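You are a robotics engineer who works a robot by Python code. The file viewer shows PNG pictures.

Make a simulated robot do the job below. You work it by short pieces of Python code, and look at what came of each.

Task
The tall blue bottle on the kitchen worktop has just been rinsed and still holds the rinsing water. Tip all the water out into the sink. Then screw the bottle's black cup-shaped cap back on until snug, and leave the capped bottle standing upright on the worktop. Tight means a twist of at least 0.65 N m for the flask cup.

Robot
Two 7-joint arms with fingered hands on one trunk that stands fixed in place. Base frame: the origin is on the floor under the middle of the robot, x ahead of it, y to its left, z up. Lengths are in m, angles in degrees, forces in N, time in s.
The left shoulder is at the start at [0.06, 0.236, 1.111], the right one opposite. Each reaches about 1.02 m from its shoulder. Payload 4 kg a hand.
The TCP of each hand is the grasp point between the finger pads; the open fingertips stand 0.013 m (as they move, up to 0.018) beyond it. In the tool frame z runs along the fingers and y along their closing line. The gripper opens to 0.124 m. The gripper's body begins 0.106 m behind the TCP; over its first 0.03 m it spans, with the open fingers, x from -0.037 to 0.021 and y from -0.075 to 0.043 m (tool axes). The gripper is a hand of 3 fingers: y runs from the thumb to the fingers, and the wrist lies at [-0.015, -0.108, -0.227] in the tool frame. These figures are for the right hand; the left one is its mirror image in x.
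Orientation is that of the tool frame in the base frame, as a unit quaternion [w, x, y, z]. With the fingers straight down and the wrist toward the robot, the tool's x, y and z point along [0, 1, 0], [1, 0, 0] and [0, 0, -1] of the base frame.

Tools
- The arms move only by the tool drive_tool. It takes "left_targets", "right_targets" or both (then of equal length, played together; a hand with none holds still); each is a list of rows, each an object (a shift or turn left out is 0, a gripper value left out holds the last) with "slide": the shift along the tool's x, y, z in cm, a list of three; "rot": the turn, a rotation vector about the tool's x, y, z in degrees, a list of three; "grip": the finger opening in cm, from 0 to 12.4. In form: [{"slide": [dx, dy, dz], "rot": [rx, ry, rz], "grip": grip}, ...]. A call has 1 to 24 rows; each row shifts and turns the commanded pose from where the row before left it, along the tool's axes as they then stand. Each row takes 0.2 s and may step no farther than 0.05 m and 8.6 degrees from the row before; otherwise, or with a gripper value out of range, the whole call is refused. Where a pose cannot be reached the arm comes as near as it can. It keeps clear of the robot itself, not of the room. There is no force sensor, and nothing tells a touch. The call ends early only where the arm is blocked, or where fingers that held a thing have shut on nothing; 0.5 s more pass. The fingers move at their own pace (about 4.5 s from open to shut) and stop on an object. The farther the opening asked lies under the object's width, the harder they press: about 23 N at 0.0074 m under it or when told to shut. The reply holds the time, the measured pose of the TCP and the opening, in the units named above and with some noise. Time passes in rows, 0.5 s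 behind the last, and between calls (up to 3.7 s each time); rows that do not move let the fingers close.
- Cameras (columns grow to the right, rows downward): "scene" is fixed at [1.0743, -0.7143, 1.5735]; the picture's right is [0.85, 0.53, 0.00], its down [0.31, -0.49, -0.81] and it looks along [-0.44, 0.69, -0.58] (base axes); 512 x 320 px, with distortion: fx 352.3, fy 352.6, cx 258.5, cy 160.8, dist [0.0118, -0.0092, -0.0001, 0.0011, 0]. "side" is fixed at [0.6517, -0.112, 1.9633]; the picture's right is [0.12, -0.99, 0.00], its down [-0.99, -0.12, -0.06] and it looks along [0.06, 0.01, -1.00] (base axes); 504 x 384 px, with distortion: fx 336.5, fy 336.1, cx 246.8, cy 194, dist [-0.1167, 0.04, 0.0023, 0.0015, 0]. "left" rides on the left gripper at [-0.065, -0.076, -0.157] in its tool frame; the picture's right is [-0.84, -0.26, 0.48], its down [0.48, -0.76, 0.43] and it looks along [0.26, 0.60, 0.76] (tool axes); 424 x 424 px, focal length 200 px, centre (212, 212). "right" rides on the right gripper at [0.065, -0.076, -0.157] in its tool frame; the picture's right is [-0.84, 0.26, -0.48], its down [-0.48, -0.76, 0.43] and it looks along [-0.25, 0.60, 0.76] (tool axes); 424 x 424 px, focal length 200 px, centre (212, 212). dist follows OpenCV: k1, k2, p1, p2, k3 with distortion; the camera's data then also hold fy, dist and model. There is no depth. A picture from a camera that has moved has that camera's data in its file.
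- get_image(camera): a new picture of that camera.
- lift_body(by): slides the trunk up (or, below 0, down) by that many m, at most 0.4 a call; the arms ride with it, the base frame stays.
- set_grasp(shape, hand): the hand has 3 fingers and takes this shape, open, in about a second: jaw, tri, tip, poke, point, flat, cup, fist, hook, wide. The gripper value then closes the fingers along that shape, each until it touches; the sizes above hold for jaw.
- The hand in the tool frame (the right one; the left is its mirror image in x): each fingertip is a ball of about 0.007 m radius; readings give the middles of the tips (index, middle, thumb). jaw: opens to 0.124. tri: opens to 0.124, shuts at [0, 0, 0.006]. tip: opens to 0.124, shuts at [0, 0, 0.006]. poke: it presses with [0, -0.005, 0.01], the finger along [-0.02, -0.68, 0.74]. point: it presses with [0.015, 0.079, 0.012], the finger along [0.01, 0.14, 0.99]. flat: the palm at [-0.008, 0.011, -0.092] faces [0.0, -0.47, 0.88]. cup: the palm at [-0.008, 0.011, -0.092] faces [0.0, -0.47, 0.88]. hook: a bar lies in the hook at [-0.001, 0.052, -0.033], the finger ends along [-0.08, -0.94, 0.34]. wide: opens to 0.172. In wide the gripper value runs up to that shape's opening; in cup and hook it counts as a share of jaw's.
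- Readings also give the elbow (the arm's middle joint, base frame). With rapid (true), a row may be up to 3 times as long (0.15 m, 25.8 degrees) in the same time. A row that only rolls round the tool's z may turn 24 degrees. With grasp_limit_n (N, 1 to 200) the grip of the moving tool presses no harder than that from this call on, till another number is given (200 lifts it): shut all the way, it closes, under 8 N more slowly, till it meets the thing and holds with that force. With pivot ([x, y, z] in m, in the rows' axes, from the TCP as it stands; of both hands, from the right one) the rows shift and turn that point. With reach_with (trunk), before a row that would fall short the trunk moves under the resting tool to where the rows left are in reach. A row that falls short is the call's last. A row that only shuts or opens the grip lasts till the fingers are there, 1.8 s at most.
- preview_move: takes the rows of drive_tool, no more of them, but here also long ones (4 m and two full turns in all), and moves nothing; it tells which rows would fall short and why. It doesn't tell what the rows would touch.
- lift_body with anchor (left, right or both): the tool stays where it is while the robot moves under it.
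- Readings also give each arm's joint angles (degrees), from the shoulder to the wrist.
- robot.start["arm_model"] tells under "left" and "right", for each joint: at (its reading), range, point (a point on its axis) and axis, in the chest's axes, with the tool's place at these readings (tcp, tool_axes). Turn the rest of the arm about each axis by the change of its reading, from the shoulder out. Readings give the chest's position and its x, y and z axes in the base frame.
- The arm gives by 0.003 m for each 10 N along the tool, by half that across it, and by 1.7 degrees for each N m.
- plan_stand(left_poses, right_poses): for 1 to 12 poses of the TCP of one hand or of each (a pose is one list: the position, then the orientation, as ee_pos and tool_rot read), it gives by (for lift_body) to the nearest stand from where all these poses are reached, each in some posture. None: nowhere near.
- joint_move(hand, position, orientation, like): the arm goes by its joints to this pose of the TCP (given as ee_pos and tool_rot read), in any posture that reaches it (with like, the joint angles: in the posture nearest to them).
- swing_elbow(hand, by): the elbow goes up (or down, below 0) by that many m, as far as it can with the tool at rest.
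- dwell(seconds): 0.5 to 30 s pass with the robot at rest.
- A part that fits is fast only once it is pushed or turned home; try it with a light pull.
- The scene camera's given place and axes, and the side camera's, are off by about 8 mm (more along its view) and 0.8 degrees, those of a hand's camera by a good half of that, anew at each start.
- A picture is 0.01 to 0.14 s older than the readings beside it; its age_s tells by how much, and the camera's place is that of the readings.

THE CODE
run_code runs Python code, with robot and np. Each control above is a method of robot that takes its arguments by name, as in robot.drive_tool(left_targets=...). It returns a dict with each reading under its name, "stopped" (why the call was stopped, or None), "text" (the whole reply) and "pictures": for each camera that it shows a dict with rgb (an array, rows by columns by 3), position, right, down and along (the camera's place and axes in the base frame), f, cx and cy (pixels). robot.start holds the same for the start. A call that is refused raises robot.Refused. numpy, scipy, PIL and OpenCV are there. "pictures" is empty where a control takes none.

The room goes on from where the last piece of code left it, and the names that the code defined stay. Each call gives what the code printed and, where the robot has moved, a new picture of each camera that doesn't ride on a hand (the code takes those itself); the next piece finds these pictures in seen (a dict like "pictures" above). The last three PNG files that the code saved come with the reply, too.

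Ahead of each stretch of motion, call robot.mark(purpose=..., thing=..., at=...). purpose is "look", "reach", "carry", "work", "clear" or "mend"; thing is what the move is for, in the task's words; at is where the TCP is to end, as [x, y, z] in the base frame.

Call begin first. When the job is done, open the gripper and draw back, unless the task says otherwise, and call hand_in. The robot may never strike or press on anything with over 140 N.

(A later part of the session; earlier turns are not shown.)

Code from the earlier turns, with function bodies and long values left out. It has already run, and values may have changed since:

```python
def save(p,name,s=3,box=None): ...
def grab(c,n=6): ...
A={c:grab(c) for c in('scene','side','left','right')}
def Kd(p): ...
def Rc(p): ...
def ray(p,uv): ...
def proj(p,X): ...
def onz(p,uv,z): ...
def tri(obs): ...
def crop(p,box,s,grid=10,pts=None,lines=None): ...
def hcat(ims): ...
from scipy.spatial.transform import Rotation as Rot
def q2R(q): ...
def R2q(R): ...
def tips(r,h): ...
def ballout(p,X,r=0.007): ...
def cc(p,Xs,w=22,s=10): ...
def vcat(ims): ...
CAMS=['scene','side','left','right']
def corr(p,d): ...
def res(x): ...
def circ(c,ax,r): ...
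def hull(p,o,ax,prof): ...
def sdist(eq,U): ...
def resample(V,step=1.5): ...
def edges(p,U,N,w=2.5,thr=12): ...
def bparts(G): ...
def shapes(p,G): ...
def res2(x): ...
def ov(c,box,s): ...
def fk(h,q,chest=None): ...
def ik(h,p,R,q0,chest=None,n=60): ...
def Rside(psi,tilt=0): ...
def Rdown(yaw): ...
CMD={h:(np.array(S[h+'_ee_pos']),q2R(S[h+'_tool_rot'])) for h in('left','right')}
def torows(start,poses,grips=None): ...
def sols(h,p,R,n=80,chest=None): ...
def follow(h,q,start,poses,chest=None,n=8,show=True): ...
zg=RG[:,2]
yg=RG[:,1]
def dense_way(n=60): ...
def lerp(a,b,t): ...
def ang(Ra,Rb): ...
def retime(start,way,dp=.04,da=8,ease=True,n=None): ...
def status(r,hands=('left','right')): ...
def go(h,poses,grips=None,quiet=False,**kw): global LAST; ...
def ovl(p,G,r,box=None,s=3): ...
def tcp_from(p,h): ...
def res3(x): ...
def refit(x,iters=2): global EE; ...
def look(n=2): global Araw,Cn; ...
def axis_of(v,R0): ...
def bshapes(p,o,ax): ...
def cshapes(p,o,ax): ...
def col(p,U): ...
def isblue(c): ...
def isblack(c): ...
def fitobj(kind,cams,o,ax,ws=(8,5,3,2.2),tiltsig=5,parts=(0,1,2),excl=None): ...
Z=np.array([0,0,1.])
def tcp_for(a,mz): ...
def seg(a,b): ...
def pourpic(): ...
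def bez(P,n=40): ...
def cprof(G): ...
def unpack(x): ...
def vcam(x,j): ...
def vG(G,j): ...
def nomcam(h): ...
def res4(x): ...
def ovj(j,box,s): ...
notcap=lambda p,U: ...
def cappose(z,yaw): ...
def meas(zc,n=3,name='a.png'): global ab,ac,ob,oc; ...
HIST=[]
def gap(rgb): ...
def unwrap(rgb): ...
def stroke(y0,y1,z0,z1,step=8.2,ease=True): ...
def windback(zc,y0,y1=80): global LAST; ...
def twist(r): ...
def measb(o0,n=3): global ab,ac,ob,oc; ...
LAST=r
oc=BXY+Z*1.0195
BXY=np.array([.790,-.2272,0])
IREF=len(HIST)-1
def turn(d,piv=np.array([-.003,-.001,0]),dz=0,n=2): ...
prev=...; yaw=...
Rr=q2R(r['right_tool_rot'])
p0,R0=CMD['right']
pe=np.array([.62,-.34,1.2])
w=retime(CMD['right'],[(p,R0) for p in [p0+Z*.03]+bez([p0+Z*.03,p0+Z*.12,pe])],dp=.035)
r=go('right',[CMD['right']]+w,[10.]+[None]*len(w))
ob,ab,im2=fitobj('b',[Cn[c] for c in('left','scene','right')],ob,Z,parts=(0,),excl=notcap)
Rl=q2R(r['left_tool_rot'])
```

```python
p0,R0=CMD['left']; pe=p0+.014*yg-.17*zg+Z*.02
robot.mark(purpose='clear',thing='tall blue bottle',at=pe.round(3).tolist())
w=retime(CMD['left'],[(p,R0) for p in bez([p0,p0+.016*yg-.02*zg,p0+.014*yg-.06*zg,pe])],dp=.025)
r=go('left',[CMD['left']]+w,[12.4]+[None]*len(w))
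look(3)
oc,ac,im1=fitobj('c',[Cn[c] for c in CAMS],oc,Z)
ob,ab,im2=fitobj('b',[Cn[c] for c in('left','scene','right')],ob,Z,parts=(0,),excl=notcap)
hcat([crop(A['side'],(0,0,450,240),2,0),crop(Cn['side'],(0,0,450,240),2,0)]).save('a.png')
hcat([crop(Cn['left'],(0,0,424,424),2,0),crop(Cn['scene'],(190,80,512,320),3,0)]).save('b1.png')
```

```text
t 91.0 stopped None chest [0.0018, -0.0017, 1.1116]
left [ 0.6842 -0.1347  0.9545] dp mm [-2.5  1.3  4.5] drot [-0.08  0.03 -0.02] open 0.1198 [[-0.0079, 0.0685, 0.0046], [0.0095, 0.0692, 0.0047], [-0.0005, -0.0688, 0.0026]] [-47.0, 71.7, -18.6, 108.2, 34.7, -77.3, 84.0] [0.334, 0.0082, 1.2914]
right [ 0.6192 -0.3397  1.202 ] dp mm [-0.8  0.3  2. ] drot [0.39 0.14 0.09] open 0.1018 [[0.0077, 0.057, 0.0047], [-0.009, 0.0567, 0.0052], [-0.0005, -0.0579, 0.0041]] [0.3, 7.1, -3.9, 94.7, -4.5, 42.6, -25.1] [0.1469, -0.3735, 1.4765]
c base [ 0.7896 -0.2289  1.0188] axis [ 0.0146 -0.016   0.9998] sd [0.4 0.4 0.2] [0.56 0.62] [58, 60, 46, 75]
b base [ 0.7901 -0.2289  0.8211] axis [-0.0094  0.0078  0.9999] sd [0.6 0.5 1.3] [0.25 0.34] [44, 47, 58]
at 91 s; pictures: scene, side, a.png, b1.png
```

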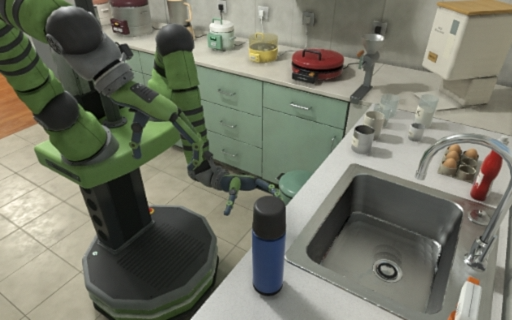

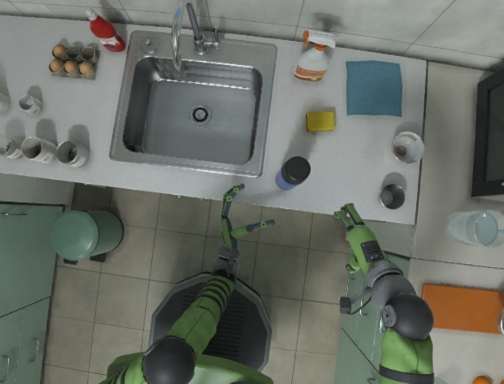

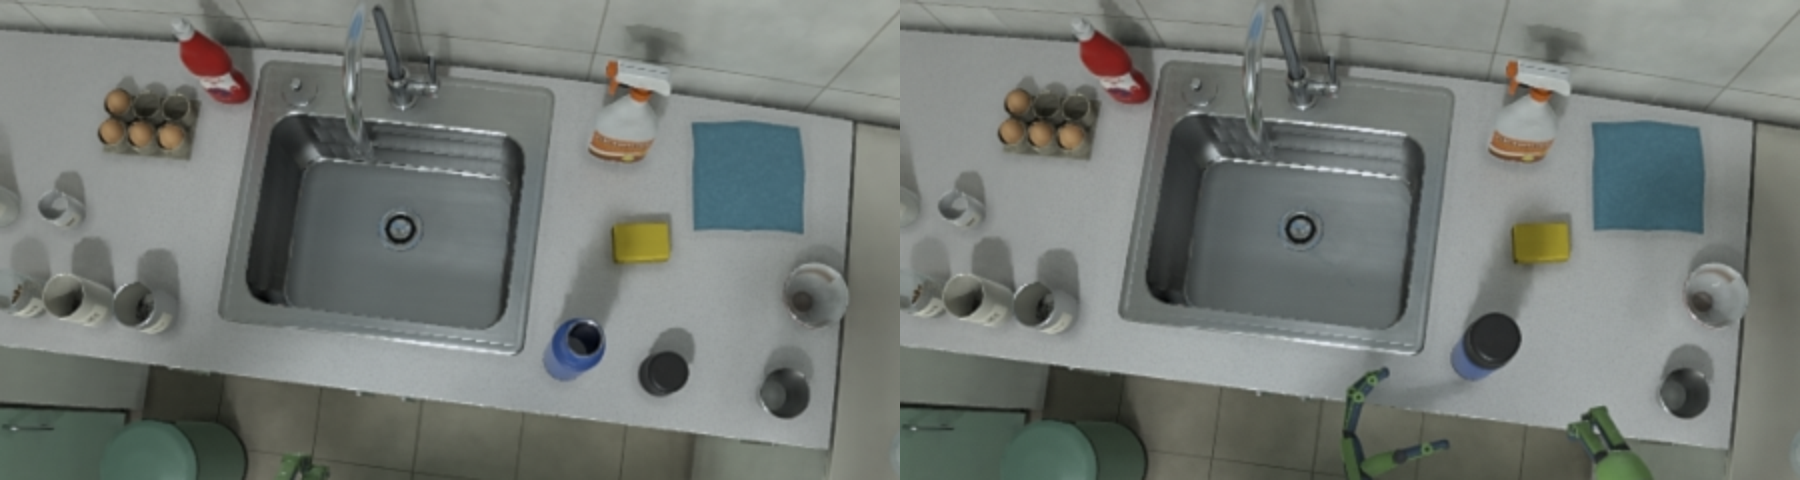

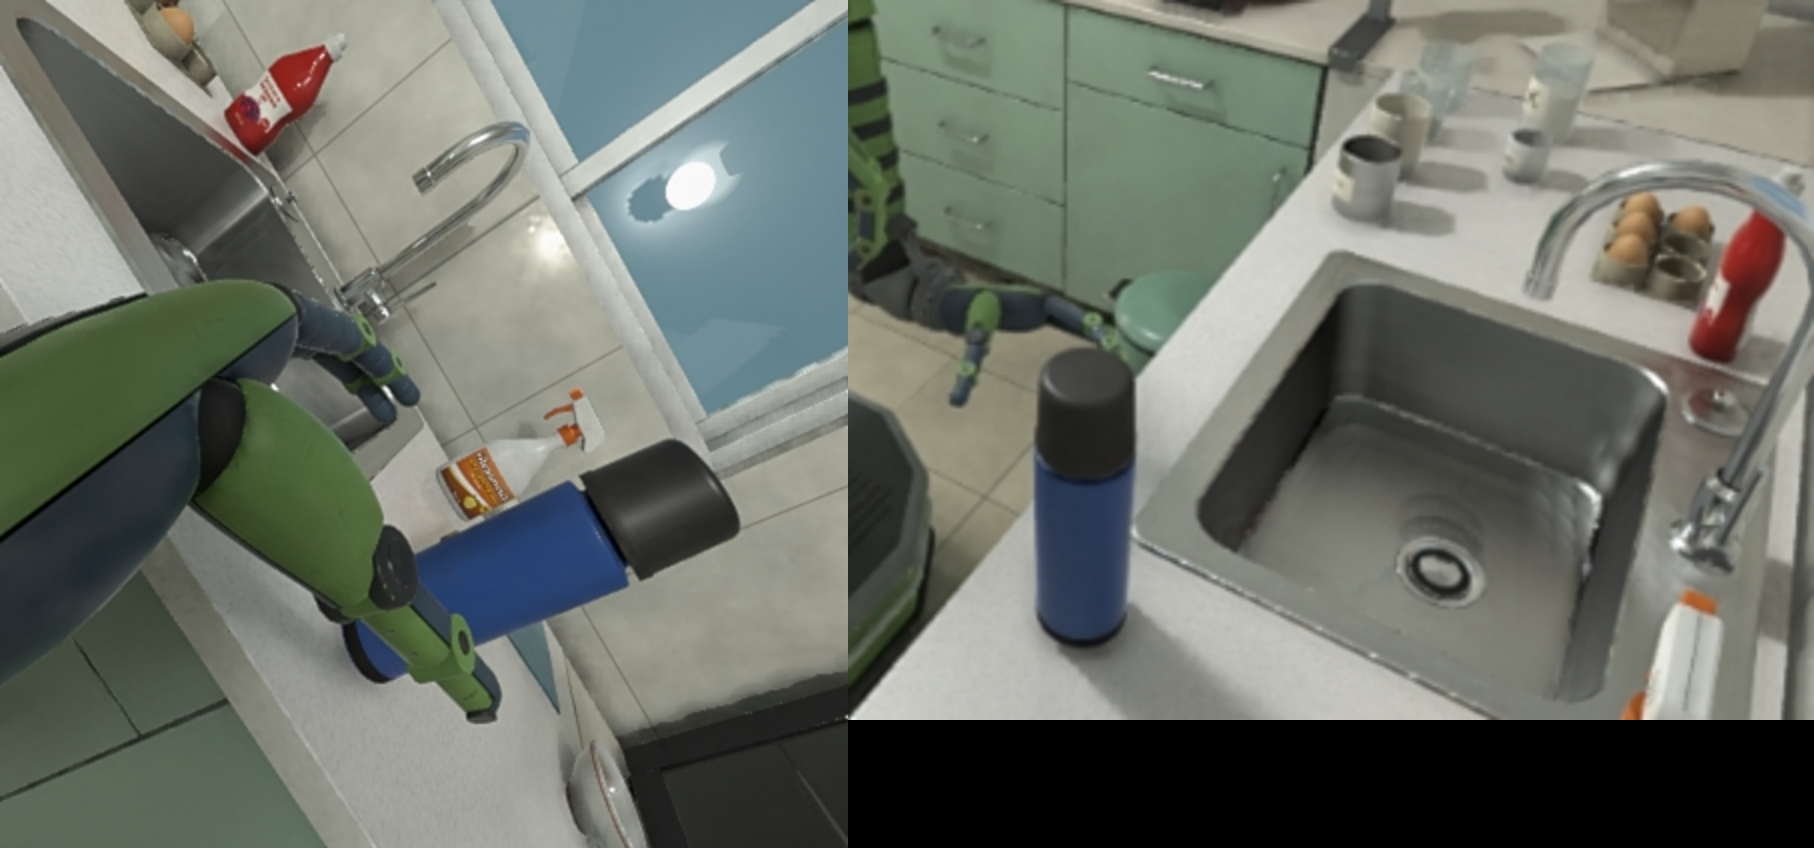

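Request:
hand_in()

```text
Handed in.
```

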